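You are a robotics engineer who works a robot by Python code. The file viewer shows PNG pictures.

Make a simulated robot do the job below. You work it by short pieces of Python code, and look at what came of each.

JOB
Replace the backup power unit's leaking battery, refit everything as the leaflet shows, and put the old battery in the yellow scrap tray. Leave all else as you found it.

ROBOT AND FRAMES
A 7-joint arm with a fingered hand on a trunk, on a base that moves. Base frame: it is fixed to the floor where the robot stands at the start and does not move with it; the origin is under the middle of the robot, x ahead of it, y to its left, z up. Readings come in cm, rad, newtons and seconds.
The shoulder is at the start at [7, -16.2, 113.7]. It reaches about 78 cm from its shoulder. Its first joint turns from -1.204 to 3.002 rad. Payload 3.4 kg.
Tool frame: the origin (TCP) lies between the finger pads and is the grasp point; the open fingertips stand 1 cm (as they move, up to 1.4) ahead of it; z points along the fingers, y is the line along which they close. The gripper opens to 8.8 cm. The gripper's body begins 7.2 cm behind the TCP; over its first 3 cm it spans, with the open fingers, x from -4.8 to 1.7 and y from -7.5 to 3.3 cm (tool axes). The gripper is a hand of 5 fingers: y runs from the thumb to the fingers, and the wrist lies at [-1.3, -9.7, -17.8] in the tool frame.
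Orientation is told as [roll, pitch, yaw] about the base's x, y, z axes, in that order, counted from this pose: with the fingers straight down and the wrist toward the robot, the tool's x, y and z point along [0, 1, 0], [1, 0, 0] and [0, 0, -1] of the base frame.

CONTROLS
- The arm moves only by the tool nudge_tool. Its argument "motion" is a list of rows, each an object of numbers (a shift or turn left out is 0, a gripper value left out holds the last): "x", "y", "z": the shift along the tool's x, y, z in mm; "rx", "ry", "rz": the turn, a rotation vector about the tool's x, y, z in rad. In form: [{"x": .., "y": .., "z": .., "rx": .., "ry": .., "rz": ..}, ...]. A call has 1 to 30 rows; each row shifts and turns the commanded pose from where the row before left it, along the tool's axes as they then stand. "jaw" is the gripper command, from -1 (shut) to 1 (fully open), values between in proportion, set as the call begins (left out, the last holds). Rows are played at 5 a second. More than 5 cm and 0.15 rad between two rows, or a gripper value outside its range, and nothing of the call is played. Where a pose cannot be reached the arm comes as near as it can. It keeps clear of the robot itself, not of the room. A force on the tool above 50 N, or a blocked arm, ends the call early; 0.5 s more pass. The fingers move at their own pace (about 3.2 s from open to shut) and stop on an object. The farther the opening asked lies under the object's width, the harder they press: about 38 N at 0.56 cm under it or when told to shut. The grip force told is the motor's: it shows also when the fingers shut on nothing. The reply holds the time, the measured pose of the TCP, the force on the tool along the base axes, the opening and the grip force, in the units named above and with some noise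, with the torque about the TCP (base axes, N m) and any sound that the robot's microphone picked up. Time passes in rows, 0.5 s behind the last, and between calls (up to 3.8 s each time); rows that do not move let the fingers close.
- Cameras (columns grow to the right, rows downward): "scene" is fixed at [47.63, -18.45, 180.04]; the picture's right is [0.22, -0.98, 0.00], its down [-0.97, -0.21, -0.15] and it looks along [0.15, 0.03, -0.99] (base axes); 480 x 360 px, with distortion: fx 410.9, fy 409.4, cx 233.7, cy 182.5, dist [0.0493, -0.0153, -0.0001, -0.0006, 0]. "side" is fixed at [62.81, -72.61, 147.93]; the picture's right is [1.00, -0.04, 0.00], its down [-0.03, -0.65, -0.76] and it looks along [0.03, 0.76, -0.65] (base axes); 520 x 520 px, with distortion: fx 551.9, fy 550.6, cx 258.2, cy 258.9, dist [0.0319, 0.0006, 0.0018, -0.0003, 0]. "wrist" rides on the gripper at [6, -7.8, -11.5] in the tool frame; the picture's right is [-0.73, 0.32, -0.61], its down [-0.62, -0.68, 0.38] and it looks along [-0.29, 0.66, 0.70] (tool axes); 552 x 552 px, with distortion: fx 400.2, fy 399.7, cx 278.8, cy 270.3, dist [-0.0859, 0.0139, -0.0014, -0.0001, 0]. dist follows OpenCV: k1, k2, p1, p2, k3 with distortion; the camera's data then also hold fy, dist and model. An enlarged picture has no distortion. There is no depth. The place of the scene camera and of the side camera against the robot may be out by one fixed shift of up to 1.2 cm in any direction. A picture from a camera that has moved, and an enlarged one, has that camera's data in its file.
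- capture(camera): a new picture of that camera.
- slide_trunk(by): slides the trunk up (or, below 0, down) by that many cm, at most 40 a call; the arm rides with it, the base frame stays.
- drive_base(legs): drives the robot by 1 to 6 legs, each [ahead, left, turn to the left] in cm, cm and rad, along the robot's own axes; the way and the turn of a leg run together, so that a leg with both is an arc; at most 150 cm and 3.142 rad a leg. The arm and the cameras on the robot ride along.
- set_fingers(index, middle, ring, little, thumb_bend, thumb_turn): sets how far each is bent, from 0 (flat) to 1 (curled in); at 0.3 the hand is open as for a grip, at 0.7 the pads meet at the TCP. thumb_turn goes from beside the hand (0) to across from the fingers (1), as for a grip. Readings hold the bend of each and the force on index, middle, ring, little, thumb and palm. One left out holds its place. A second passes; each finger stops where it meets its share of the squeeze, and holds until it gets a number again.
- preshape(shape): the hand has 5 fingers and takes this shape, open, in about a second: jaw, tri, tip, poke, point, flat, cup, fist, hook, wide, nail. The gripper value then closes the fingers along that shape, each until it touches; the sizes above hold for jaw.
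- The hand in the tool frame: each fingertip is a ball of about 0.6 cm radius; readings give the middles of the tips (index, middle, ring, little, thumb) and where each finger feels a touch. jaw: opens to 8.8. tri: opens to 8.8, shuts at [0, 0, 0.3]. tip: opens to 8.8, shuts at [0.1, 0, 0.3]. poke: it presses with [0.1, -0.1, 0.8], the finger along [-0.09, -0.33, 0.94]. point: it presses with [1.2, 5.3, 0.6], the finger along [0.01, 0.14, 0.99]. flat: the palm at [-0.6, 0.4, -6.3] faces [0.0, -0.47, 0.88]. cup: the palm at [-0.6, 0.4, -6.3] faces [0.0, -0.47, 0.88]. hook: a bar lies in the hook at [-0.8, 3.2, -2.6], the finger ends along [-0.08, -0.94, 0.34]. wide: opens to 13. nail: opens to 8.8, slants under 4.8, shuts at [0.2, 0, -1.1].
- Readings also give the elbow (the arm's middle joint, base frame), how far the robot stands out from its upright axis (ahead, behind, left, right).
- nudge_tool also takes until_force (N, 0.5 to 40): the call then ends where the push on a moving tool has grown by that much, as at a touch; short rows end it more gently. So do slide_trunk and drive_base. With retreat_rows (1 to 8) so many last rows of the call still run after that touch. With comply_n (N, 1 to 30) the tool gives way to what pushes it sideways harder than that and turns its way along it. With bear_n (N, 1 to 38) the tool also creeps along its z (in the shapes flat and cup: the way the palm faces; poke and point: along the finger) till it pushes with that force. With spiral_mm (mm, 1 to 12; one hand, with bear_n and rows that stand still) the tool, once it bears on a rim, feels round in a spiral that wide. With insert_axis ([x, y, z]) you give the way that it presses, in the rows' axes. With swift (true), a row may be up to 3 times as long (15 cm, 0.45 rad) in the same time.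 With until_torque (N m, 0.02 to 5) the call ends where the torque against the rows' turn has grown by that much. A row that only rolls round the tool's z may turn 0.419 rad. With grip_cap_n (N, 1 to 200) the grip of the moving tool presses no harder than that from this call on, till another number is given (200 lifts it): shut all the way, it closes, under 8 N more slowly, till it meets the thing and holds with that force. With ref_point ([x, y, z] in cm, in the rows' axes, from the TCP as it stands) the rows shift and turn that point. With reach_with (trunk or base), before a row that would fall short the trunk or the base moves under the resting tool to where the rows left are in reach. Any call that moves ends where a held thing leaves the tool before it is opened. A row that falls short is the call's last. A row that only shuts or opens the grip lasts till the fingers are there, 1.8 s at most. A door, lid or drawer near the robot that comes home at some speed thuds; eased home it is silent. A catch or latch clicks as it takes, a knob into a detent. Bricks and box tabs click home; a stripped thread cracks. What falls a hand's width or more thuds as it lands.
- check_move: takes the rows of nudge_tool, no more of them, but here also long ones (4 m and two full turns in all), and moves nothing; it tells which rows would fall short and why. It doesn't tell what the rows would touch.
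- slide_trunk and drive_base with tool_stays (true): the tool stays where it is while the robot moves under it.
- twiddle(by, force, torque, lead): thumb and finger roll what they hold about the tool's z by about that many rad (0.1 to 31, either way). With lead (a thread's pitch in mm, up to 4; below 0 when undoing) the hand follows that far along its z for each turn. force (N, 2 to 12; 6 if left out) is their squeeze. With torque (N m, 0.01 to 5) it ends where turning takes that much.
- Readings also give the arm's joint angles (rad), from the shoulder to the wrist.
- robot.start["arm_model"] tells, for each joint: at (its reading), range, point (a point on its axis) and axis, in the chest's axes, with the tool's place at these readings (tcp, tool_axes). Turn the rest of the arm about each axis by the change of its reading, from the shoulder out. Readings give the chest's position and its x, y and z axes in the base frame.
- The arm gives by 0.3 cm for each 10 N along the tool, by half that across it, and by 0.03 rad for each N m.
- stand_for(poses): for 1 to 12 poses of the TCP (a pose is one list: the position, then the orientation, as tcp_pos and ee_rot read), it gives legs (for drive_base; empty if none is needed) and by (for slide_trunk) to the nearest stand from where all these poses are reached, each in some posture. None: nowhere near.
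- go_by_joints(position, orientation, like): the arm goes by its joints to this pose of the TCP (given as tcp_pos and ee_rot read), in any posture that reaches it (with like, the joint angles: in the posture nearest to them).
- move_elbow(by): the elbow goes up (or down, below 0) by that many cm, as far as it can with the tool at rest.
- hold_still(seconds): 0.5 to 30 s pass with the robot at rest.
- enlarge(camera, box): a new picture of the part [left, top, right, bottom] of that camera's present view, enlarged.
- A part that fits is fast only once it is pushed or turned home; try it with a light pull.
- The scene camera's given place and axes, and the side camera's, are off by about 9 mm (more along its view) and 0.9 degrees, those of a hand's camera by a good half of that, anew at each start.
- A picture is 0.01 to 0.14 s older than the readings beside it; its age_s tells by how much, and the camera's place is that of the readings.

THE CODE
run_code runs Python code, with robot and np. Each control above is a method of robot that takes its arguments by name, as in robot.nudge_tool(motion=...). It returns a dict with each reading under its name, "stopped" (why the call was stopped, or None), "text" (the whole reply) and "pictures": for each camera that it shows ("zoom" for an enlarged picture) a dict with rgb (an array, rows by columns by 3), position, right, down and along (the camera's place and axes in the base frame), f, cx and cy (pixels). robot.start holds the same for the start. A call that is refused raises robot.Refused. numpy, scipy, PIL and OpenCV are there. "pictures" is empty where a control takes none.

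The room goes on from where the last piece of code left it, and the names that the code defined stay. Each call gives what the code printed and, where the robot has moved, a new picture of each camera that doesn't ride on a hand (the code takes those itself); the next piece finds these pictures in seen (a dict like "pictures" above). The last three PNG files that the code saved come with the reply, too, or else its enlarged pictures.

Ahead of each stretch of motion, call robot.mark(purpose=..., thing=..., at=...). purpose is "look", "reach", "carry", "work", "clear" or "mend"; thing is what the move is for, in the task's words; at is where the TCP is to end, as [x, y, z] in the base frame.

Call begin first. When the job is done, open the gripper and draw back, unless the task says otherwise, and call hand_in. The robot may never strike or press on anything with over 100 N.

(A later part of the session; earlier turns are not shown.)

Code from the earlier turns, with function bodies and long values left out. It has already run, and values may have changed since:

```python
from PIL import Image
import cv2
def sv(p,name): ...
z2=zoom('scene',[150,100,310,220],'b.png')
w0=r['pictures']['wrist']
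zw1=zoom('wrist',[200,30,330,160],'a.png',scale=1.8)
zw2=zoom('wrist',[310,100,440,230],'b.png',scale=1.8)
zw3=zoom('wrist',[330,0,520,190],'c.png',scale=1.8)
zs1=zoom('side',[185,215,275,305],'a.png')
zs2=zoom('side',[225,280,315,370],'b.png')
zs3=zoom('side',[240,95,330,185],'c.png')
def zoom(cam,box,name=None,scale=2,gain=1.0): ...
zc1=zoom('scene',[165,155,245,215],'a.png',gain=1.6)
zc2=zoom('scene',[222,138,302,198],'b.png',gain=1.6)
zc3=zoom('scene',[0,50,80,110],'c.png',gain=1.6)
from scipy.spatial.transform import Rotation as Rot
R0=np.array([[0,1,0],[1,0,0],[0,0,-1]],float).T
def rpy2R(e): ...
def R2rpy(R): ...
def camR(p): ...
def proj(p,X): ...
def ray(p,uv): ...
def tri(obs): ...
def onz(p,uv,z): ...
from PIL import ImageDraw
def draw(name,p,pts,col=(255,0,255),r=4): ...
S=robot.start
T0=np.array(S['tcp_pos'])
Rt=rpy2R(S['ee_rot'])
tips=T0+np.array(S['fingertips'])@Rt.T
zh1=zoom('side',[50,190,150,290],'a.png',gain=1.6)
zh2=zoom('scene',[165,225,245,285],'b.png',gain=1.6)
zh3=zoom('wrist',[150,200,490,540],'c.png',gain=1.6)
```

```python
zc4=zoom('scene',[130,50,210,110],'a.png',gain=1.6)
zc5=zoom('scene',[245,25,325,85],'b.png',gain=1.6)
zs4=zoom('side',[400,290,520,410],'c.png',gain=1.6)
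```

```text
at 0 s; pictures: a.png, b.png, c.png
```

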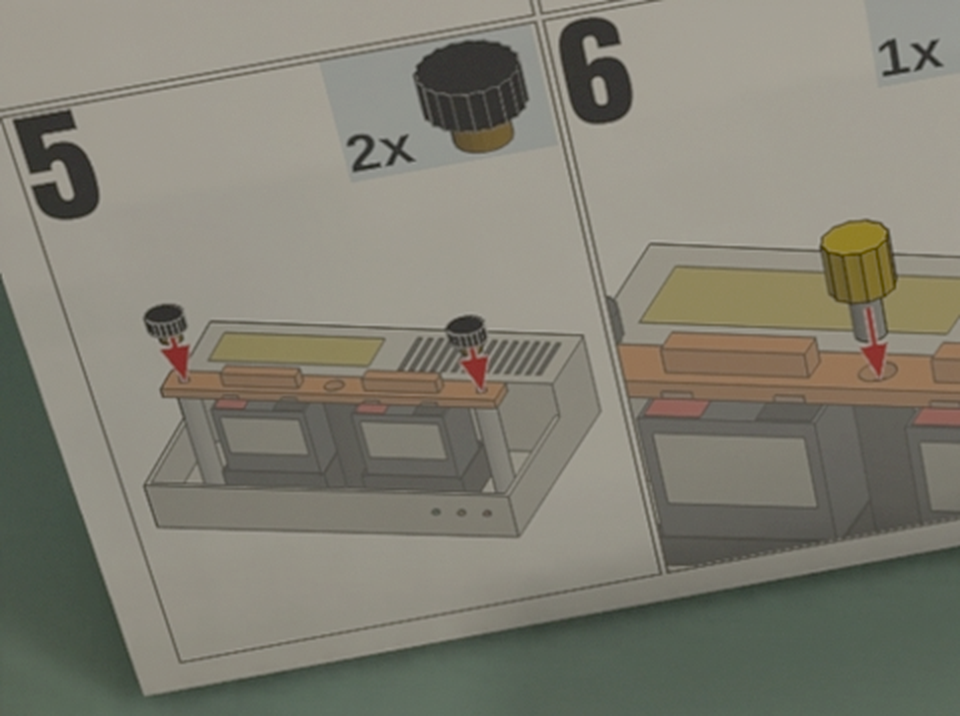

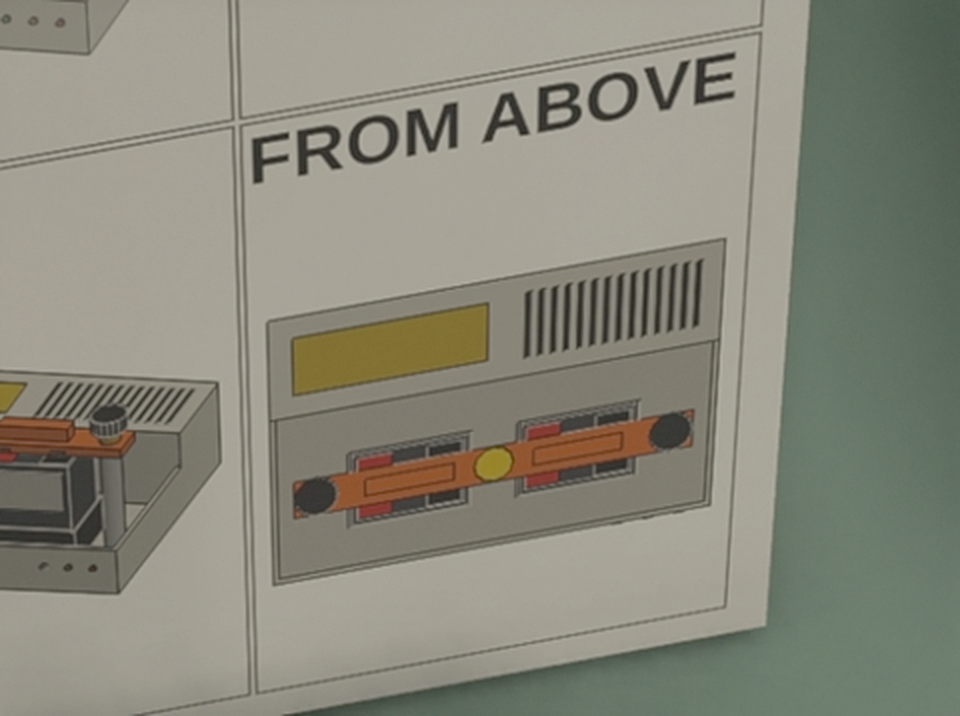

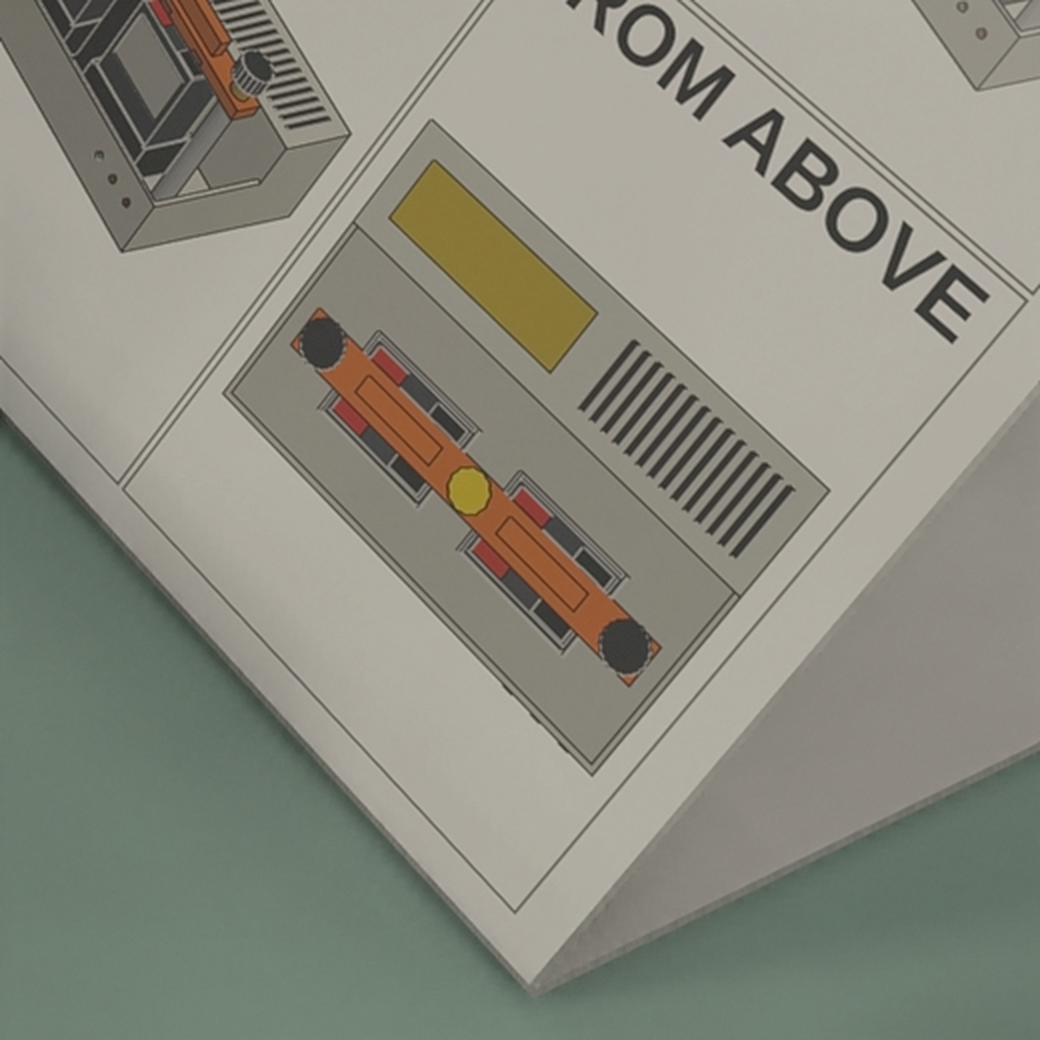

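```python
zs5=zoom('side',[230,300,390,460],'a.png',gain=1.6)
zs6=zoom('side',[170,150,330,310],'b.png',gain=1.6)
zw4=zoom('wrist',[0,0,280,280],'c.png',gain=1.6)
```

```text
at 0 s; pictures: a.png, b.png, c.png
```

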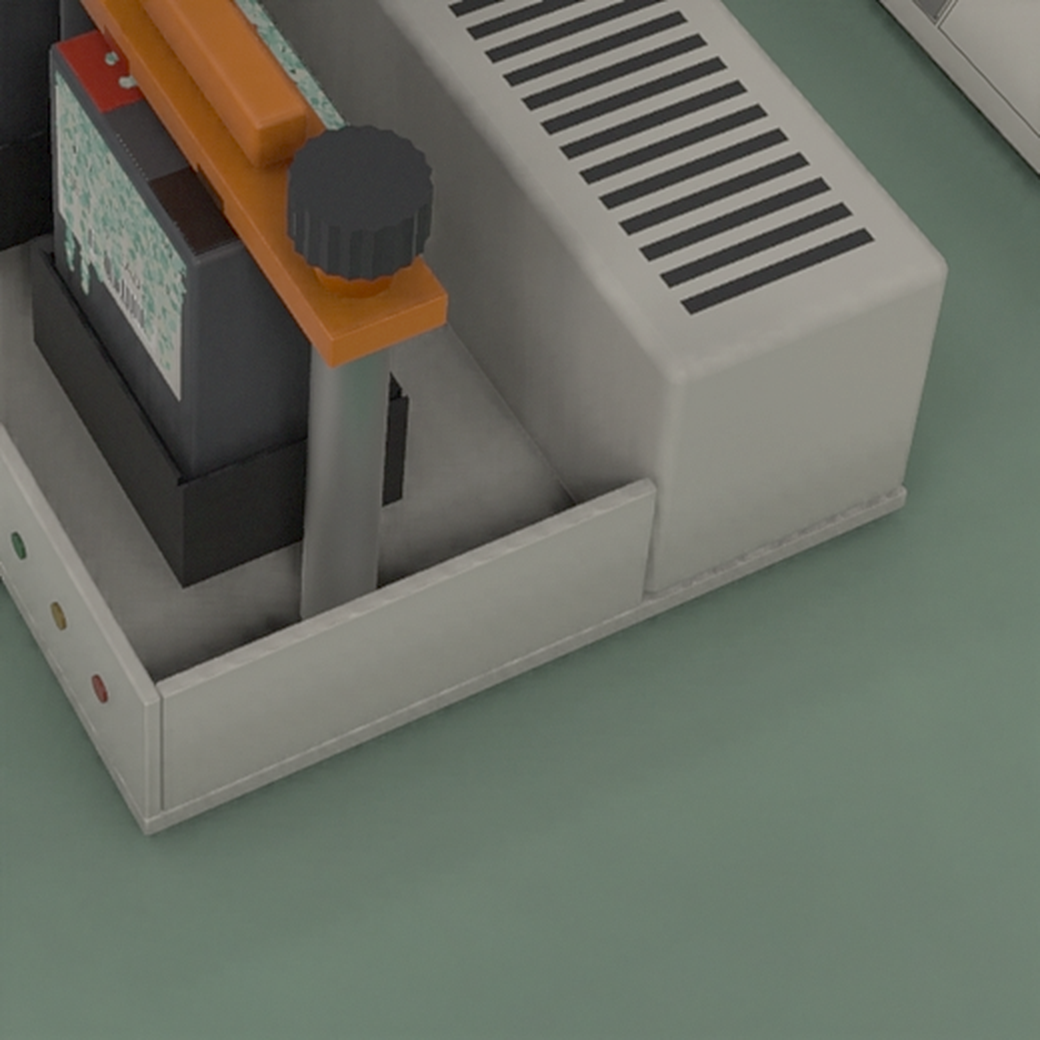

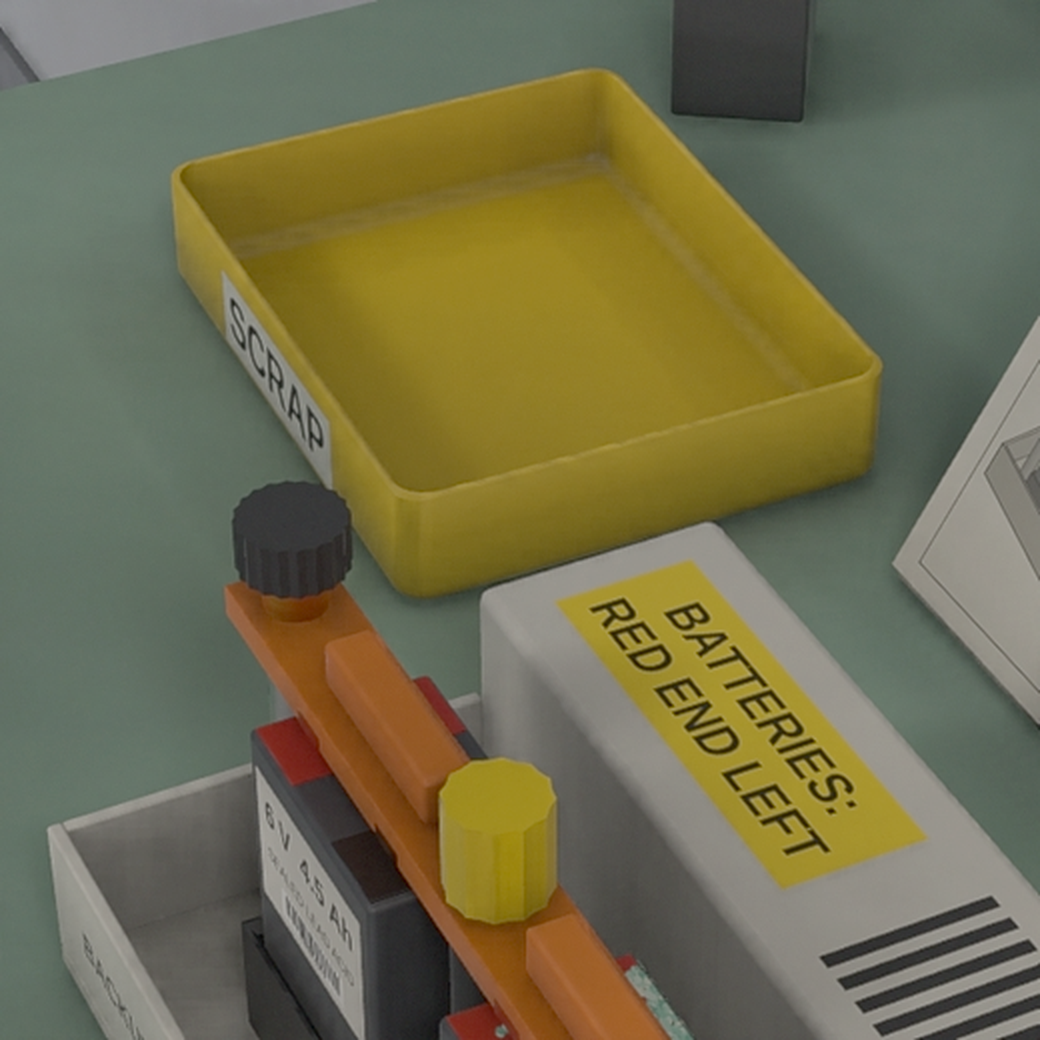

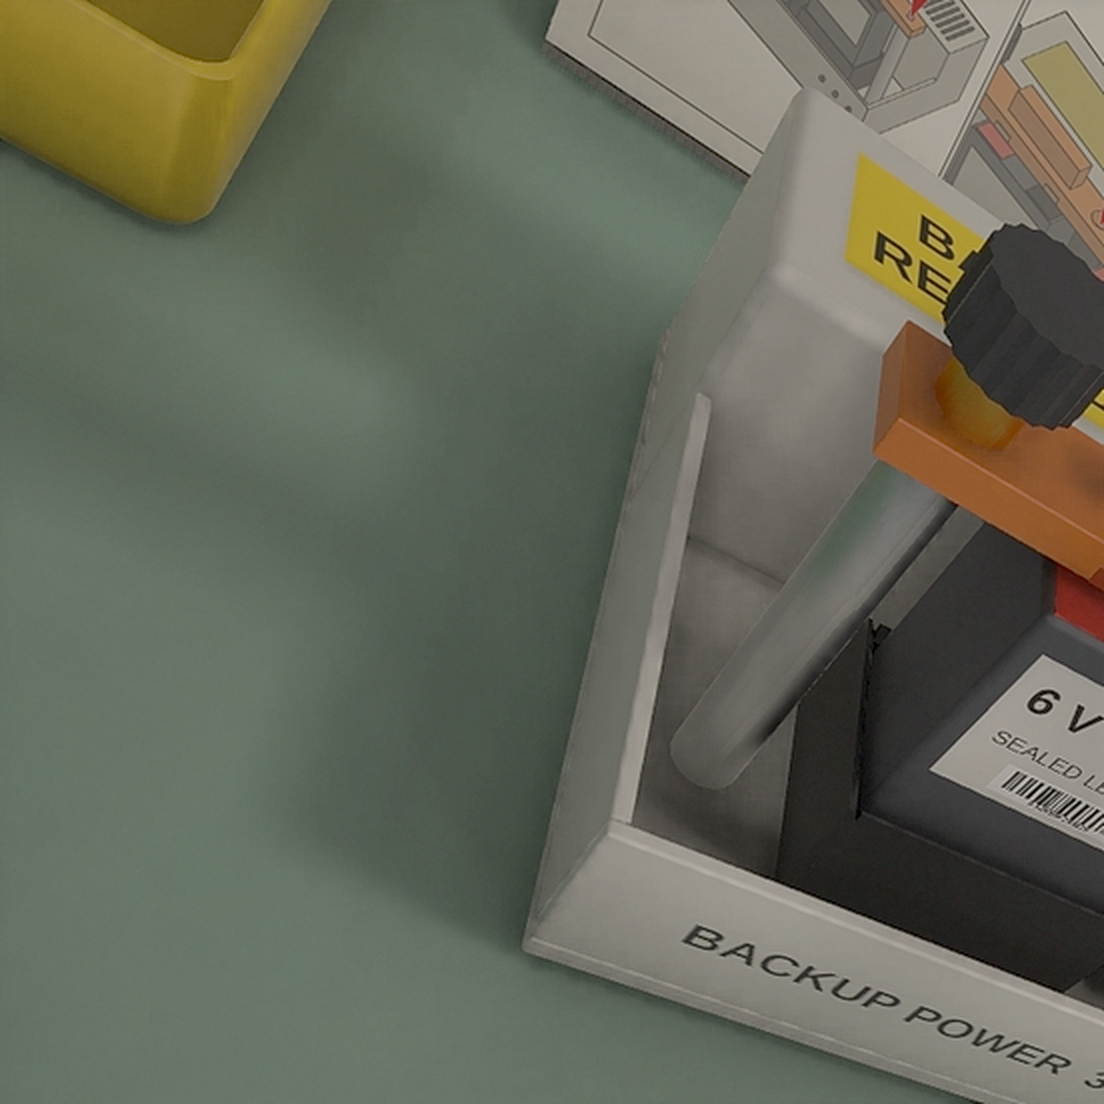

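```python
from scipy.optimize import least_squares
OBS=[]
def ob(name,*l,s=2.0):
    for p,uv in zip(l[::2],l[1::2]): OBS.append((name,p,np.array(uv,float),s))
ob('nutL',zc1,(201,283),zs1,(345,166),zw1,(521,272),s=2.5)
ob('plug',zc1,(838,155),zc2,(161,357),zs1,(711,664),zw2,(625,372),s=2.5)
ob('nutR',zc2,(791,240),zs2,(698,541))
ob('barNL',zc1,(152,390),zs1,(227,292),zw1,(203,513),s=3)
ob('barNR',zc2,(861,324),zs2,(648,829),s=3)
ob('LredNL',zc1,(386,407),zs1,(281,547),zw1,(513,898))
ob('LredNR',zc1,(509,385),zs1,(347,644))
ob('RredNL',zc2,(288,496),zs2,(160,309))
ob('RredNR',zc2,(410,473),zs2,(238,428))
ob('RredFL',zc2,(241,260),zs2,(487,196))
ob('LredFL',zc1,(342,169),zs1,(585,451))
ob('LredFR',zc1,(465,147),zs1,(653,545))
ob('labFL',z2,(121,205),zs6,(692,560),zw4,(861,153))
ob('labNL',z2,(139,306),zs1,(813,319),zw1,(94,199))
ob('labNR',zc2,(47,42),zs2,(757,79))
ob('labFR',z2,(436,149),zs6,(928,838),zw1,(916,541))
ob('sp1',zc3,(112,193),zs3,(645,333)); ob('sp2',zc3,(222,236),zs3,(639,387)); ob('sp3',zc3,(116,442),zs3,(403,373)); ob('sp4',zc3,(6,401),zs3,(412,320))
ob('spb1',zc3,(465,439),zs3,(620,852),s=4); ob('spb2',zc3,(366,633),zs3,(385,837),s=4)
ob('lfBL',zc4,(180,662),zs6,(919,563),zw4,(589,36))
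ob('lfBR',zc5,(725,607),zs4,(515,912))
ob('faTL',zc5,(267,322),zs4,(431,120),zw3,(301,441))
ob('faTR',zc5,(726,238),zs4,(830,490),zw2,(908,96))
ob('faBR',zc5,(710,505),zs4,(593,775),zw2,(711,374))
ob('faBL',zc5,(274,585),zs4,(222,393),zw2,(403,154))
ob('faCorner',zc5,(762,33),zs4,(1027,300),zw3,(600,477))
ob('boxNL',zc1,(165,684),zs6,(49,829),zw4,(607,835),s=3)
ob('boxNR',zc2,(925,614),zs5,(146,704),s=3)
ob('ledR',zc2,(812,655),zs5,(99,689))
ob('ledG',zc2,(612,694),zs5,(18,545))
ob('ventNR',z2,(800,190),zs5,(690,314),s=1.5); ob('ventFR',z2,(775,75),zs5,(875,238),s=1.5)
ob('ventNL',z2,(516,243),zs6,(820,957),s=1.5); ob('ventFL',z2,(493,128),zs6,(992,897),s=1.5)
ob('arrow6',zc4,(879,379),zw1,(602,134))
ob('handS1',zh2,(355,482),zh1,(386,138)); ob('handS2',zh2,(518,522),zh1,(346,255)); ob('handS3',zh2,(301,666),zh1,(146,20)); ob('handS4',zh2,(472,706),zh1,(102,134))
KNOWN=[]
def kn(p,uv,X,s): KNOWN.append((p,np.array(uv,float),np.array(X,float),s))
kn(zh1,(146,757),tips[4],8); kn(zh1,(815,822),tips[3],8); kn(zh1,(868,850),tips[2],8)
kn(zh2,(448,155),tips[0],8); kn(zh2,(686,218),tips[3],8)
kn(zh3,(490,183),tips[0],6); kn(zh3,(556,244),tips[1],6); kn(zh3,(636,290),tips[2],6); kn(zh3,(238,915),tips[4],12)
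LEVEL=[['nutL','nutR'],['barNL','barNR'],['LredNL','LredNR','RredNL','RredNR','RredFL','LredFL','LredFR'],['labFL','labNL','labNR','labFR','ventNR','ventFR','ventNL','ventFL'],['sp1','sp2','sp3','sp4'],['spb1','spb2'],['lfBL','lfBR'],['faTL','faTR'],['faBL','faBR'],['boxNL','boxNR'],['ledR','ledG']]
PRIOR={}
CAMS=['scene','side','wrist']
COR={c:np.zeros(6) for c in CAMS}
def cor(p,c=None):
    c=COR[p['cam']] if c is None else c
    R=camR(p); u,_,vt=np.linalg.svd(R); R=u@vt
    q=dict(p); q['position']=np.array(p['position'])+R.T@c[:3]
    R2=Rot.from_rotvec(c[3:]).as_matrix()@R
    q['right'],q['down'],q['along']=R2; return q
def BA(verbose=True):
    global LM
    names=sorted({o[0] for o in OBS}); idx={n:i for i,n in enumerate(names)}
    X0=np.array([tri([(cor(p),uv) for n,p,uv,s in OBS if n==m])[0] for m in names])
    def res(x):
        C={c:x[6*i:6*i+6] for i,c in enumerate(CAMS)}; X=x[18:].reshape(-1,3); r=[]; cache={}
        def cp(p):
            if id(p) not in cache: cache[id(p)]=cor(p,C[p['cam']])
            return cache[id(p)]
        for n,p,uv,s in OBS: r+=list((proj(cp(p),X[idx[n]])[0]-uv)/s)
        for p,uv,P,s in KNOWN: r+=list((proj(cp(p),P)[0]-uv)/s)
        for g in LEVEL:
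            z=np.array([X[idx[n]][2] for n in g]); r+=list((z-z.mean())/0.02)
        for n,(P,s) in PRIOR.items(): r+=list((X[idx[n]]-P)/np.array(s))
        for c in CAMS:
            sg=np.array([.8,.8,1.0,.01,.01,.01]) if c!='wrist' else np.array([.3,.3,.4,.006,.006,.006])
            r+=list(C[c]/sg)
        return np.array(r)
    x0=np.r_[np.concatenate([COR[c] for c in CAMS]),X0.ravel()]
    so=least_squares(res,x0,loss='soft_l1',x_scale='jac')
    for i,c in enumerate(CAMS): COR[c]=so.x[6*i:6*i+6]
    X=so.x[18:].reshape(-1,3); LM={n:X[idx[n]] for n in names}
    cov=np.linalg.pinv(so.jac.T@so.jac); sd=np.sqrt(np.diag(cov))
    r=so.fun
    print('rms',np.sqrt((r**2).mean())); print(COR)
    for k,(n,p,uv,s) in enumerate(OBS):
        if np.abs(r[2*k:2*k+2]).max()>2: print('big',n,p['cam'],r[2*k:2*k+2])
    k=2*len(OBS); print('known',r[k:k+2*len(KNOWN)])
    if verbose:
        for n in names: print(n,LM[n],sd[18+3*idx[n]:21+3*idx[n]])
BA()
```

```text
rms 0.4146076060943404
{'scene': array([ 0.671, -0.238,  0.401, -0.   , -0.013,  0.01 ]), 'side': array([ 0.113,  1.327, -0.674, -0.002, -0.   ,  0.   ]), 'wrist': array([-0.202, -0.072,  0.234, -0.002,  0.008, -0.001])}
big boxNL scene [0.538 3.2  ]
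known [-0.293  0.826  0.941  0.222  0.346 -0.281  0.048  1.142 -0.233  0.893  0.431  0.142 -0.145 -0.672 -0.32  -0.264  0.13   0.063]
LredFL [62.028 -8.296 92.79 ] [0.144 0.101 0.092]
LredFR [ 62.911 -10.326  92.8  ] [0.146 0.102 0.092]
LredNL [ 58.011 -10.1    92.792] [0.116 0.078 0.088]
LredNR [ 58.906 -12.118  92.796] [0.12  0.083 0.091]
RredFL [ 66.387 -17.984  92.79 ] [0.164 0.111 0.092]
RredNL [ 62.359 -19.764  92.789] [0.137 0.101 0.091]
RredNR [ 63.254 -21.792  92.795] [0.143 0.109 0.091]
arrow6 [84.168 -4.856 86.259] [0.304 0.189 0.184]
barNL [57.238 -6.112 93.941] [0.12  0.092 0.089]
barNR [ 67.533 -29.032  93.942] [0.177 0.156 0.091]
boxNL [52.423 -6.706 86.799] [0.119 0.098 0.132]
boxNR [ 63.839 -32.195  86.803] [0.167 0.17  0.133]
faBL [ 90.008 -19.287  85.22 ] [0.33  0.211 0.182]
faBR [ 93.726 -27.561  85.226] [0.356 0.247 0.183]
faCorner [ 98.688 -25.838  94.229] [0.387 0.26  0.174]
faTL [ 92.844 -18.039  90.504] [0.348 0.22  0.173]
faTR [ 96.561 -26.289  90.504] [0.373 0.253 0.173]
handS1 [ 43.284 -14.26  106.871] [0.066 0.069 0.095]
handS2 [ 43.263 -16.697 106.837] [0.067 0.068 0.096]
handS3 [ 40.745 -14.244 108.666] [0.075 0.075 0.105]
handS4 [ 40.771 -16.714 108.68 ] [0.075 0.074 0.105]
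labFL [68.89  -0.99  90.392] [0.204 0.149 0.124]
labFR [ 73.733 -11.898  90.394] [0.221 0.135 0.123]
labNL [65.288 -2.579 90.389] [0.175 0.129 0.121]
labNR [ 70.163 -13.488  90.389] [0.193 0.122 0.122]
ledG [ 61.258 -26.826  84.943] [0.144 0.133 0.138]
ledR [ 62.892 -30.484  84.942] [0.158 0.155 0.138]
lfBL [76.284  8.101 82.991] [0.274 0.219 0.196]
lfBR [ 92.694 -28.508  82.988] [0.352 0.248 0.196]
nutL [58.96  -6.816 96.526] [0.127 0.091 0.083]
nutR [ 68.13  -27.24   96.531] [0.177 0.146 0.085]
plug [ 63.569 -17.046  96.679] [0.144 0.093 0.082]
sp1 [75.534 36.788 91.941] [0.35  0.404 0.216]
sp2 [75.204 34.56  91.944] [0.341 0.388 0.215]
sp3 [70.871 35.26  91.947] [0.321 0.388 0.215]
sp4 [71.175 37.463 91.944] [0.33  0.405 0.215]
spb1 [75.227 34.476 82.004] [0.354 0.412 0.272]
spb2 [70.702 35.223 82.004] [0.329 0.412 0.272]
ventFL [ 74.995 -13.904  90.387] [0.226 0.146 0.123]
ventFR [ 79.448 -23.782  90.394] [0.254 0.18  0.123]
ventNL [ 70.833 -15.733  90.388] [0.196 0.129 0.123]
ventNR [ 75.259 -25.67   90.39 ] [0.226 0.168 0.123]
at 0 s; pictures: none, as the robot has not moved
```

```python
def unitframe():
    global O,U,V,TH
    d=LM['nutL']-LM['nutR']; d2=LM['barNL']-LM['barNR']; d=(d+d2)[:2]; d/=np.linalg.norm(d)
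    V=np.r_[d,0]; U=np.array([V[1],-V[0],0]); TH=np.arctan2(U[1],U[0])
    O=(LM['nutL']+LM['nutR']+LM['plug'])/3; O[2]=0
unitframe()
def toU(X): X=np.array(X)-O; return np.array([X@U,X@V,X[2]])
def frU(u,v,z): return O+u*U+v*V+np.array([0,0,z])
print(O,np.degrees(TH))
for n in LM: print(n,toU(LM[n]))
sc=dict(S['pictures']['scene']); sc['cam']='scene'; sd_=dict(S['pictures']['side']); sd_['cam']='side'
def pz(p,uv,z): return toU(onz(cor(p),uv,z))
def pu(p,uv,u):
    o,d=ray(cor(p),uv); t=(u-(o-O)@U)/(d@U); return toU(o+t*d)
def pv(p,uv,v):
    o,d=ray(cor(p),uv); t=(v-(o-O)@V)/(d@V); return toU(o+t*d)
print('table',[pz(sc,uv,82) for uv in [(0,281),(376,204),(330,0),(0,43)]],[pz(sd_,uv,82) for uv in [(81,185),(310,131),(232,519),(519,458)]])
print('tray',[pz(zs6,uv,86) for uv in [(175,170),(600,68),(880,365),(405,497)]])
print('box bottom',pu(zs5,(148,834),toU(LM['boxNR'])[0]),pu(zw4,(523,948),toU(LM['boxNL'])[0]))
print('bar bottom',pu(zs2,(647,881),toU(LM['barNR'])[0]),pu(zw1,(152,581),toU(LM['barNL'])[0]))
print('bar far',pz(zs2,(851,750),93.94),pz(zw1,(221,317),93.94))
print('rib',pz(zs2,(513,526),93.94),pz(zs2,(301,223),93.94),pu(zs2,(513,450),-0.7),pu(zs2,(303,152),-0.7),pu(zs2,(603,418),0.7))
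print('holder',pz(zs5,(185,588),82.5),pz(zs5,(35,340),82.5),pz(zs5,(402,499),82.5),pu(zs5,(181,483),-2.8))
print('robot in U',toU([0,0,0]),toU([7,-16.2,0]))
print('floor',[pz(sd_,uv,0) for uv in [(0,127),(112,93),(165,162),(157,413)]])
```

```text
[ 63.553 -17.034   0.   ] 24.183446767675054
LredFL [ 2.189  8.596 92.79 ]
LredFR [ 2.162  6.382 92.8  ]
LredNL [-2.216  8.596 92.792]
LredNR [-2.225  6.388 92.796]
RredFL [ 2.196 -2.028 92.79 ]
RredNL [-2.207 -2.002 92.789]
RredNR [-2.222 -4.218 92.795]
arrow6 [23.794  2.664 86.259]
barNL [-1.286 12.55  93.941]
barNR [ -1.284 -12.575  93.942]
boxNL [-5.922 13.981 86.799]
boxNR [ -5.95  -13.948  86.803]
faBL [ 23.211 -12.893  85.22 ]
faBR [ 23.212 -21.963  85.226]
faCorner [ 28.445 -22.425  94.229]
faTL [ 26.308 -12.916  90.504]
faTR [ 26.32  -21.965  90.504]
handS1 [-17.354  10.834 106.871]
handS2 [-18.371   8.619 106.837]
handS3 [-19.663  11.888 108.666]
handS4 [-20.652   9.625 108.68 ]
labFL [11.441 12.449 90.392]
labFR [11.39   0.514 90.394]
labNL [ 7.504 12.476 90.389]
labNR [ 7.482  0.527 90.389]
ledG [-6.105 -7.993 84.943]
ledR [ -6.113 -11.999  84.942]
lfBL [21.91  17.714 82.991]
lfBR [ 21.883 -22.405  82.988]
nutL [-0.004 11.203 96.526]
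nutR [ -0.006 -11.185  96.531]
plug [ 0.01  -0.018 96.679]
sp1 [32.978 44.19  91.941]
sp2 [31.765 42.293 91.944]
sp3 [28.098 44.707 91.947]
sp4 [29.279 46.592 91.944]
spb1 [31.751 42.207 82.004]
spb2 [27.929 44.743 82.004]
ventFL [11.72  -1.832 90.387]
ventFR [ 11.735 -12.667  90.394]
ventNL [ 7.174 -1.795 90.388]
ventNR [  7.141 -12.674  90.39 ]
table [array([-12.737,  56.573,  82.   ]), array([-12.454, -32.068,  82.   ]), array([ 40.899, -33.232,  82.   ]), array([44.579, 49.858, 82.   ])] [array([-12.839,  56.762,  82.   ]), array([44.455, 56.339, 82.   ]), array([-13.3  , -23.465,  82.   ]), array([ 22.709, -32.579,  82.   ])]
tray [array([ 8.824, 42.892, 86.   ]), array([23.988, 42.548, 86.   ]), array([23.634, 23.286, 86.   ]), array([ 8.211, 23.631, 86.   ])]
box bottom [ -5.95  -13.924  82.263] [-5.922 13.959 82.175]
bar bottom [ -1.284 -12.614  93.125] [-1.286 12.562 93.116]
bar far [  1.245 -12.578  93.94 ] [ 1.264 12.564 93.94 ]
rib [-0.542 -7.98  93.94 ] [-0.557 -2.504 93.94 ] [-0.7   -8.239 95.504] [-0.7   -2.882 95.497] [ 0.7   -7.77  94.928]
holder [-2.617 -8.945 82.5  ] [-2.632 -1.145 82.5  ] [ 2.787 -8.954 82.5  ] [-2.8   -9.117 86.445]
robot in U [-50.997  41.574   0.   ] [-51.248  23.928   0.   ]
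floor [array([-25.987, 274.048,   0.   ]), array([ 43.397, 292.363,   0.   ]), array([ 45.099, 195.673,   0.   ]), array([-7.335, 51.811,  0.   ])]
at 0 s; pictures: none, as the robot has not moved
```

```python
AM=S['arm_model']; q0=np.array(AM['at']); RNG=np.array(AM['range']); PT=np.array(AM['point']); AX=np.array(AM['axis']); AX/=np.linalg.norm(AX,axis=1)[:,None]
tcp0=np.array(AM['tcp']); Rt0=np.array(AM['tool_axes']).T
def rod(a,t):
    K=np.array([[0,-a[2],a[1]],[a[2],0,-a[0]],[-a[1],a[0],0]]); return np.eye(3)+np.sin(t)*K+(1-np.cos(t))*K@K
def fk(q):
    R=np.eye(3); t=np.zeros(3); ps=[]; ax=[]
    for i in range(7):
        ps.append(R@PT[i]+t); ax.append(R@AX[i])
        Ri=rod(AX[i],q[i]-q0[i]); t=t+R@(PT[i]-Ri@PT[i]); R=R@Ri
    return R@tcp0+t,R@Rt0,np.array(ps),np.array(ax)
def ik(P,R,q,it=60):
    q=q.copy()
    for k in range(it):
        p,Rc,ps,ax=fk(q); e=np.r_[(P-p)/20,Rot.from_matrix(R@Rc.T).as_rotvec()]
        J=np.r_[np.cross(ax,p-ps).T/20,ax.T]
        Jp=J.T@np.linalg.inv(J@J.T+1e-3*np.eye(6))
        m1=q-RNG[:,0]; m2=RNG[:,1]-q; g=(np.exp(-m1/0.25)-np.exp(-m2/0.25))*0.3*(k<it-10)
        dq=Jp@e+(np.eye(7)-Jp@J)@g; n=np.abs(dq).max()
        if n>0.4: dq*=0.4/n
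        q=np.clip(q+dq,RNG[:,0],RNG[:,1])
        if n<1e-4: break
    p,Rc,ps,ax=fk(q); err=np.linalg.norm(P-p)+20*np.linalg.norm(Rot.from_matrix(R@Rc.T).as_rotvec())
    return q,err,np.minimum(q-RNG[:,0],RNG[:,1]-q).min(),ps
def Rz(a): return rod(np.array([0,0,1.]),a)
def inchest(P,R,base,cz): 
    B=Rz(base[2]); return B.T@(np.array(P)-np.array([base[0],base[1],cz])),B.T@R
rng=np.random.default_rng(0)
def best(P,R,base,cz,n=6):
    Pc,Rc=inchest(P,R,base,cz); b=None
    w=Pc+Rc@np.array([-1.3,-9.7,-17.8])
    if np.linalg.norm(w-PT[1])>57.3: return None
    for k in range(n):
        q=q0 if k==0 else rng.uniform(RNG[:,0],RNG[:,1])
        q,e,m,ps=ik(Pc,Rc,q)
        if e<0.2 and (b is None or m>b[1]): b=(q,m,ps)
    return b
spc=(LM['sp2']+LM['sp3'])/2; sdir=(LM['sp1']+LM['sp4'])/2-spc; w_=(LM['sp2']-LM['sp3'])+(LM['sp1']-LM['sp4'])
print(np.degrees(np.arctan2(w_[1],w_[0])),sdir)
spyaw=np.arctan2(w_[1],w_[0]); spc=spc+3.3*np.array([-np.sin(spyaw),np.cos(spyaw),0]); print(spc,toU(spc))
for y in (-8.6,81.4,171.4,-98.6):
    try:
        r=robot.stand_for(poses=[[spc[0],spc[1],90,0,0,np.radians(y)]]); print(y,r['text'])
    except Exception as e: print(y,e)
bR=frU(0,-5.3,91)
for y in (24.2,-155.8):
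    r=robot.stand_for(poses=[[*bR,0,0,np.radians(y)]]); print(y,r['text'])
r=robot.stand_for(poses=[[spc[0],spc[1],90,0,0,np.radians(81.4)],[*frU(0,-11.2,95),0,0,TH],[*frU(0,-20,84),0,0,TH],[*frU(0,30,84),0,0,TH]]); print(r['text'])
zb=zoom('side',[0,260,260,520],'a.png',gain=1.8)
zb=zoom('scene',[40,200,300,360],'b.png',gain=1.8)
```

```text
-8.993086415381974 [ 0.317  2.215 -0.003]
[73.553 38.17  91.945] [31.737 46.262 91.945]
-8.6 legs: [[15.0, 52.5, 0.0]]
by: 0.0
81.4 legs: [[22.5, 0.0, 0.0], [0.0, 0.0, 1.047]]
by: 0.0
171.4 legs: [[37.5, 60.0, 0.0]]
by: 0.0
-98.6 legs: [[22.5, 60.0, 0.0]]
by: 0.0
24.2 legs: [[7.5, 0.0, 0.0]]
by: 0.0
-155.8 legs: [[30.0, -7.5, 0.0]]
by: 0.0
legs: [[30.0, -7.5, 0.0], [0.0, 0.0, 1.047]]
by: 20.0
at 0 s; pictures: scene, side, a.png, b.png
```

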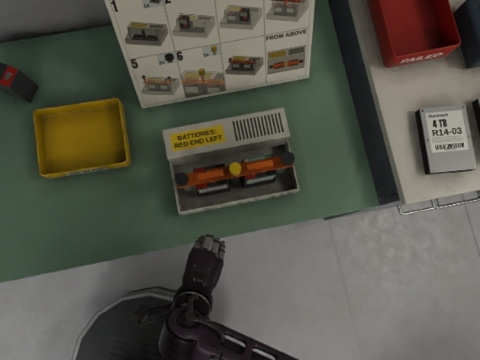

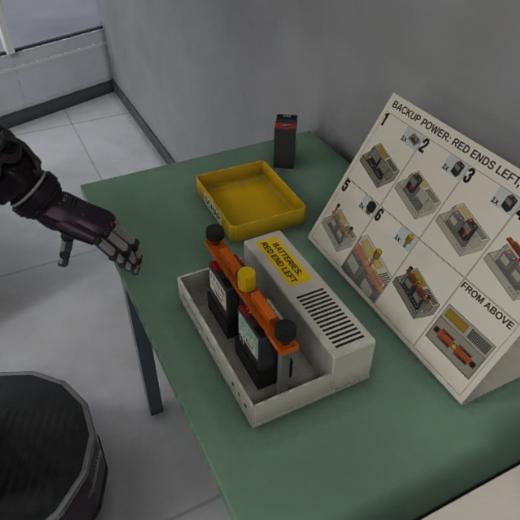

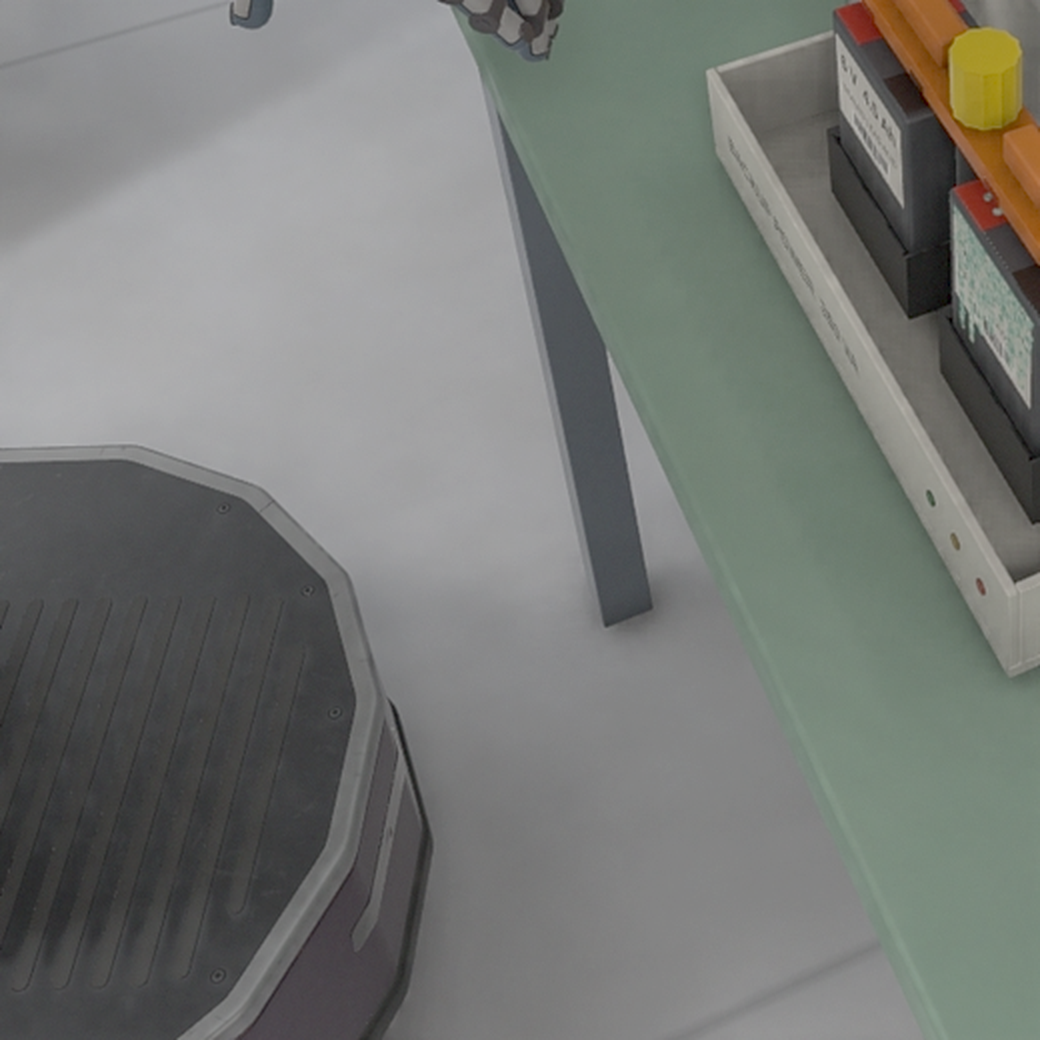

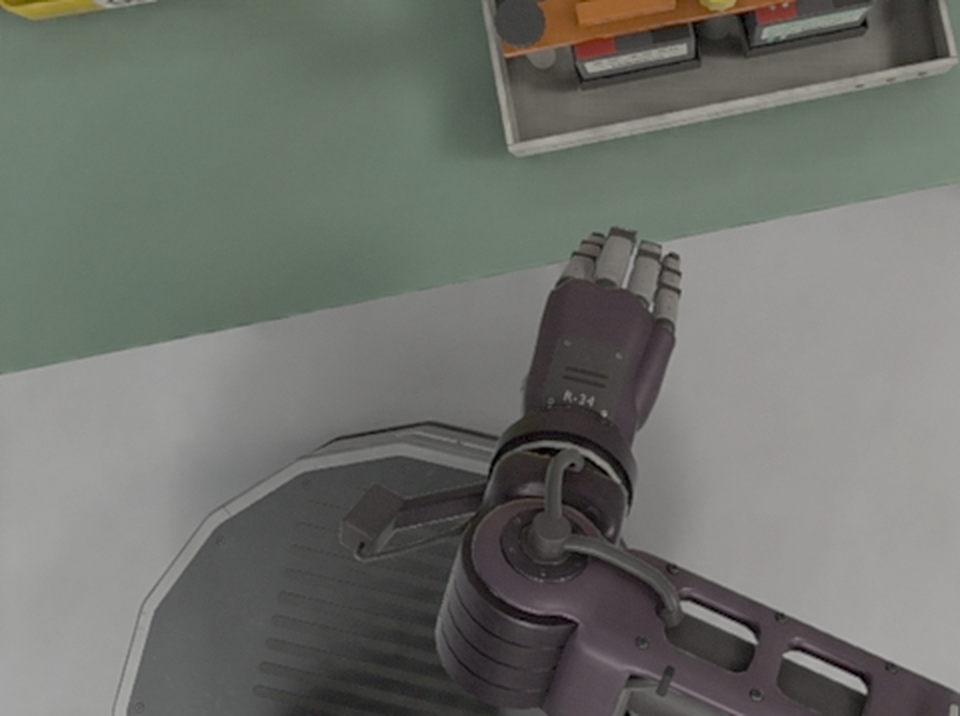

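```python
import time
def Ry(yaw): return rpy2R([0,0,yaw])
def baseU(u,v,h): p=frU(u,v,0); return np.array([p[0],p[1],np.radians(h)])
def marg(P,R,base,cz,q=q0):
    Pc,Rc=inchest(P,R,base,cz); w=Pc+Rc@np.array([-1.3,-9.7,-17.8])
    if np.linalg.norm(w-PT[1])>57: return -1,None
    q,e,m,ps=ik(Pc,Rc,q,40)
    return (m if e<0.2 else -1),q
PB={'nutL':(frU(0,11.2,96.3),TH),'nutR':(frU(0,-11.2,96.3),TH),'batup':(frU(0,-5.3,106),TH),'bat':(frU(0,-5.3,91),TH),'parkR':(frU(2,-22,85),TH),'parkL':(frU(-2,21,85),TH),'tray':(frU(15,31,91),np.radians(55)),'regrip':(frU(-2,33,90.5),np.radians(80)),'set':(frU(-2,33,90.5),np.radians(-10))}
t=time.time(); out=[]
for h in (0,24):
  for u in (-52,-46,-40):
    for v in (12,20,28):
      for cz in (114,122,130):
        b=baseU(u,v,h); ms=[marg(P,Ry(y),b,cz)[0] for P,y in PB.values()]
        out.append((min(ms),h,u,v,cz,np.round(ms,2)))
out.sort(key=lambda o:-o[0])
for o in out[:14]: print(o)
print(time.time()-t)
out=[]
for h in (0,24,45,60):
  for u in (-40,-37,-34):
    for v in (42,50,58):
      for cz in (114,122):
        b=baseU(u,v,h); P=np.r_[spc[:2],90]; Pc,Rc=inchest(P,Ry(np.radians(81)),b,cz); w=np.linalg.norm(Pc+Rc@np.array([-1.3,-9.7,-17.8])-PT[1])
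        m,q=marg(P,Ry(np.radians(81)),b,cz)
        if m>0: print(h,u,v,cz,round(w,1),round(m,2),q)
```

```text
(np.float64(0.1830943496178543), 24, -52, 28, 114, array([0.35, 0.49, 0.27, 0.56, 0.79, 0.29, 0.54, 0.68, 0.18]))
(np.float64(0.15568059681530744), 24, -46, 28, 114, array([0.24, 0.45, 0.16, 0.48, 0.85, 0.18, 0.61, 0.49, 0.19]))
(np.float64(0.144612384692834), 24, -52, 28, 122, array([0.38, 0.7 , 0.41, 0.74, 0.75, 0.3 , 0.47, 0.73, 0.14]))
(np.float64(0.11901170600275912), 24, -46, 28, 122, array([0.28, 0.67, 0.34, 0.58, 0.88, 0.17, 0.68, 0.59, 0.12]))
(np.float64(0.07688086405615568), 24, -52, 20, 114, array([0.34, 0.43, 0.28, 0.45, 0.81, 0.28, 0.24, 0.62, 0.08]))
(np.float64(0.06196250322565655), 24, -46, 28, 130, array([0.33, 0.78, 0.49, 0.75, 0.48, 0.24, 0.6 , 0.69, 0.06]))
(np.float64(0.04550207802041123), 24, -46, 20, 114, array([0.26, 0.36, 0.18, 0.33, 0.82, 0.2 , 0.48, 0.6 , 0.05]))
(np.float64(0.03829053305133212), 24, -46, 20, 122, array([0.24, 0.46, 0.28, 0.43, 0.79, 0.15, 0.44, 0.62, 0.04]))
(np.float64(0.02557512447668575), 24, -46, 20, 130, array([0.22, 0.58, 0.34, 0.6 , 0.49, 0.17, 0.35, 0.61, 0.03]))
(np.float64(0.00728672774588679), 24, -40, 28, 122, array([0.05, 0.47, 0.26, 0.38, 0.82, 0.01, 0.61, 0.37, 0.08]))
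(np.float64(0.0012233238822139114), 24, -40, 28, 114, array([0.  , 0.43, 0.06, 0.28, 0.85, 0.06, 0.56, 0.26, 0.17]))
(np.float64(0.0), 24, -40, 28, 130, array([0.2 , 0.59, 0.28, 0.55, 0.5 , 0.08, 0.7 , 0.55, 0.  ]))
(-1, 0, -52, 12, 114, array([ 0.27,  0.52,  0.47,  0.5 ,  0.72,  0.01, -1.  , -1.  , -1.  ]))
(-1, 0, -52, 12, 122, array([ 0.26,  0.55,  0.49,  0.52,  0.8 ,  0.02, -1.  , -1.  , -1.  ]))
3.2575440406799316
24 -34 42 114 56.2 0.47 [ 1.466  0.066 -1.607  0.601  1.896 -0.896 -0.596]
24 -34 50 114 55.1 0.51 [ 1.475  0.281 -1.626  0.76   1.954 -0.904 -0.669]
24 -34 50 122 56.6 0.49 [ 1.311  0.175 -1.556  0.524  1.964 -0.853 -0.874]
24 -34 58 114 55.2 0.45 [ 1.469  0.422 -1.61   0.75   2.037 -0.967 -0.839]
24 -34 58 122 56.6 0.47 [ 1.302  0.308 -1.517  0.506  2.037 -0.93  -1.043]
45 -40 42 114 56.3 0.5 [ 1.458  0.486 -1.579  0.583  1.963 -0.917 -0.687]
45 -40 50 114 55.7 0.47 [ 1.454  0.671 -1.585  0.676  2.031 -0.947 -0.796]
45 -40 58 114 56.3 0.37 [ 1.437  0.77  -1.555  0.579  2.12  -1.042 -0.999]
45 -37 42 114 53.3 0.6 [ 1.493  0.645 -1.671  0.954  1.871 -0.811 -0.442]
45 -37 42 122 54.8 0.7 [ 1.319  0.567 -1.62   0.792  1.91  -0.716 -0.599]
45 -37 50 114 52.7 0.57 [ 1.484  0.821 -1.659  1.009  1.954 -0.844 -0.599]
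45 -37 50 122 54.3 0.66 [ 1.293  0.743 -1.588  0.858  1.996 -0.751 -0.754]
45 -37 58 114 53.3 0.49 [ 1.463  0.946 -1.631  0.952  2.065 -0.919 -0.813]
45 -37 58 122 54.9 0.57 [ 1.247  0.857 -1.516  0.789  2.103 -0.843 -0.977]
45 -34 42 114 50.4 0.66 [ 1.522  0.743 -1.721  1.198  1.759 -0.754 -0.251]
45 -34 42 122 52.0 0.79 [ 1.357  0.681 -1.719  1.073  1.789 -0.622 -0.366]
45 -34 50 114 49.7 0.63 [ 1.513  0.924 -1.708  1.244  1.862 -0.781 -0.439]
45 -34 50 122 51.4 0.76 [ 1.327  0.859 -1.681  1.123  1.905 -0.651 -0.57 ]
45 -34 58 114 50.4 0.57 [ 1.489  1.064 -1.676  1.197  1.994 -0.846 -0.676]
45 -34 58 122 52.0 0.69 [ 1.27   0.991 -1.606  1.071  2.053 -0.729 -0.827]
60 -40 42 114 53.1 0.6 [ 1.477  0.982 -1.662  0.975  1.933 -0.815 -0.52 ]
60 -40 42 122 54.6 0.7 [ 1.264  0.895 -1.572  0.818  2.009 -0.711 -0.686]
60 -40 50 114 53.0 0.55 [ 1.456  1.135 -1.643  0.98   2.039 -0.863 -0.708]
60 -40 50 122 54.6 0.65 [ 1.203  1.042 -1.512  0.824  2.125 -0.766 -0.88 ]
60 -40 58 114 54.2 0.46 [ 1.422  1.231 -1.617  0.866  2.175 -0.957 -0.946]
60 -40 58 122 55.7 0.52 [ 1.112  1.114 -1.396  0.68   2.241 -0.894 -1.125]
60 -37 42 114 50.1 0.65 [ 1.504  1.084 -1.703  1.217  1.815 -0.76  -0.339]
60 -37 42 122 51.7 0.81 [ 1.306  1.011 -1.678  1.093  1.898 -0.606 -0.475]
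60 -37 50 114 50.1 0.62 [ 1.485  1.246 -1.687  1.221  1.945 -0.797 -0.556]
60 -37 50 122 51.7 0.77 [ 1.24   1.166 -1.619  1.098  2.059 -0.648 -0.72 ]
60 -37 58 114 51.3 0.54 [ 1.461  1.361 -1.676  1.13   2.107 -0.87  -0.816]
60 -37 58 122 52.9 0.61 [ 1.135  1.269 -1.525  0.997  2.248 -0.742 -1.004]
60 -34 42 114 47.2 0.68 [ 1.522  1.164 -1.725  1.414  1.69  -0.731 -0.172]
60 -34 42 122 48.9 0.83 [ 1.335  1.094 -1.738  1.304  1.736 -0.546 -0.264]
60 -34 50 114 47.1 0.66 [ 1.499  1.336 -1.705  1.418  1.837 -0.757 -0.414]
60 -34 50 122 48.8 0.85 [ 1.277  1.259 -1.696  1.308  1.948 -0.565 -0.561]
60 -34 58 114 48.4 0.6 [ 1.479  1.466 -1.697  1.336  2.022 -0.816 -0.7  ]
60 -34 58 122 50.1 0.65 [ 1.189  1.378 -1.638  1.222  2.212 -0.632 -0.907]
at 0 s; pictures: none, as the robot has not moved
```

```python
LAST=dict(S)
def upd(r,show=True):
    for k,v in r.items():
        if k not in('pictures',): LAST[k]=v
    if show: print(r['text'])
    return r
def cur(): return np.array(LAST['tcp_pos'],float),rpy2R(LAST['ee_rot'])
def brief(r):
    upd(r,False)
    extra=[l for l in r['text'].split('\n') if not any(l.startswith(k) for k in ('time','tcp_pos','ee_rot','force:','wrist_torque','width','grip_force','shape','bend','finger forces','fingertips','joint angles','elbow','trunk travel','robot x','stands out','chest'))]
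    print('t',r['time'],'U',toU(r['tcp_pos']),'rpy',np.degrees(r['ee_rot']).round(2),'F',r['force'],'T',r['wrist_torque'],'w',r['width'],'g',r['grip_force'],r['finger forces'],'stop',r['stopped'],extra)
    return r
def leg_to(b):
    c=np.array(LAST['robot x, y, heading']); th=b[2]-c[2]; d=np.r_[b[:2]-c[:2],0]
    l=Rz(-(c[2]+th/2))@d/np.sinc(th/2/np.pi); return [float(l[0]),float(l[1]),float(th)]
r=robot.capture(camera='wrist'); print(r['text'],r.keys())
bA=baseU(-39.5,42,55); print(leg_to(bA))
endp=np.r_[bA[:2],0]+Rz(bA[2])@T0
robot.mark(purpose='reach',thing='new battery',at=[float(x) for x in endp])
r=upd(robot.drive_base(legs=[leg_to(bA)])); print(bA,endp)
```

```text
taken dict_keys(['stopped', 'text', 'taken', 'pictures'])
[11.608257673850659, -0.24734069956456156, 0.9649310885968813]
time: 2.9
tcp_pos: [46.44, 31.87, 97.34]
ee_rot: [0.002, 0.001, 0.957]
force: [0.7, -0.1, 0.1]
wrist_torque: [-0.02, -0.02, -0.01]
width: 8.79
grip_force: 0.0
shape: jaw
bend: [0.3, 0.3, 0.3, 0.3, 0.3, 0.97]
finger forces: [0.1, 0.0, 0.0, 0.0, 0.1, 0.1]
fingertips: [[0.5, 4.9, 0.22], [-0.87, 4.99, 0.31], [-2.28, 5.02, 0.0], [-3.59, 4.8, -1.58], [-0.06, -5.02, 0.13]]
joint angles: [1.752, 0.991, -1.719, 2.4, 0.998, -1.412, 1.475]
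elbow: [58.24, 3.03, 116.98]
trunk travel left (down, up): [-62.3, 31.7]
robot x, y, heading: [9.82, 5.02, 0.955]
stands out: [49.4, 26.1, 26.1, 47.0]
chest position: [10.31, 4.84, 113.6]
chest axes: [[0.5767, 0.817, -0.0004], [-0.817, 0.5767, 0.0019], [0.0018, -0.0008, 1.0]]
[10.314  5.099  0.96 ] [46.837 32.189 97.08 ]
at 3 s; pictures: scene, side
```

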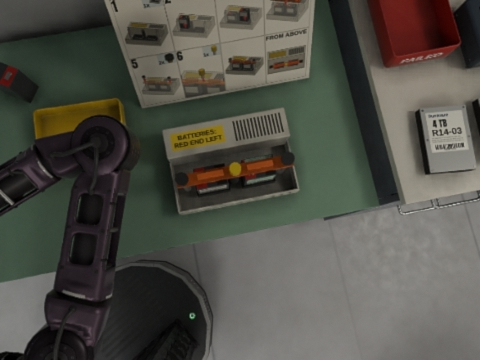

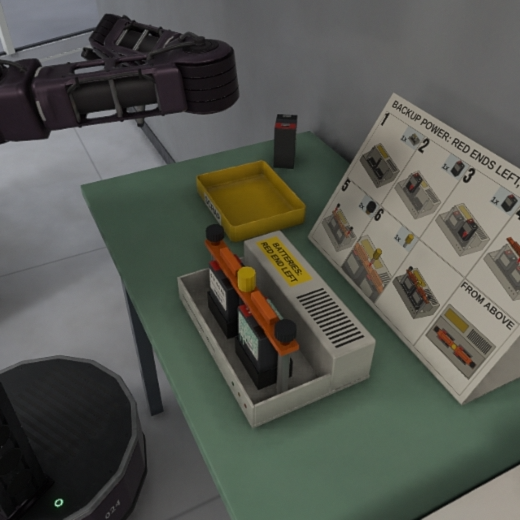

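```python
def cap(cam,name=None,scale=1.8,gain=1.4):
    p=robot.capture(camera=cam)['pictures'][cam]; p['cam']=cam
    n=int(p['rgb'].shape[1]*scale); p['scale']=n/p['rgb'].shape[1]
    if name:
        a=255*(np.asarray(p['rgb'])/255.)**(1/gain); im=Image.fromarray(a.astype(np.uint8)); im.resize((n,int(round(im.height*p['scale']))),Image.LANCZOS).save(name)
    return p
ps=[cap('wrist') for i in range(6)]
for p in ps: print(p['position'],p['along'],p['right'])
print(zw1['position'],zw4['position'],w0['position'])
w1=cap('wrist','a.png'); draw('a.png',cor(w1),[LM[n] for n in ('sp1','sp2','sp3','sp4','spb1','spb2')])
```

```text
[ 37.22  28.86 108.65] [ 0.615  0.37  -0.697] [ 0.78  -0.155  0.606]
[ 37.22  28.86 108.65] [ 0.615  0.37  -0.697] [ 0.78  -0.155  0.606]
[ 37.22  28.86 108.65] [ 0.615  0.37  -0.697] [ 0.78  -0.155  0.606]
[ 37.22  28.86 108.65] [ 0.615  0.37  -0.697] [ 0.78  -0.155  0.606]
[ 37.22  28.86 108.65] [ 0.615  0.37  -0.697] [ 0.78  -0.155  0.606]
[ 37.22  28.86 108.65] [ 0.615  0.37  -0.697] [ 0.78  -0.155  0.606]
[ 35.44  -8.45 108.73] [ 35.44  -8.45 108.73] [ 35.44  -8.45 108.73]
at 3 s; pictures: a.png
```

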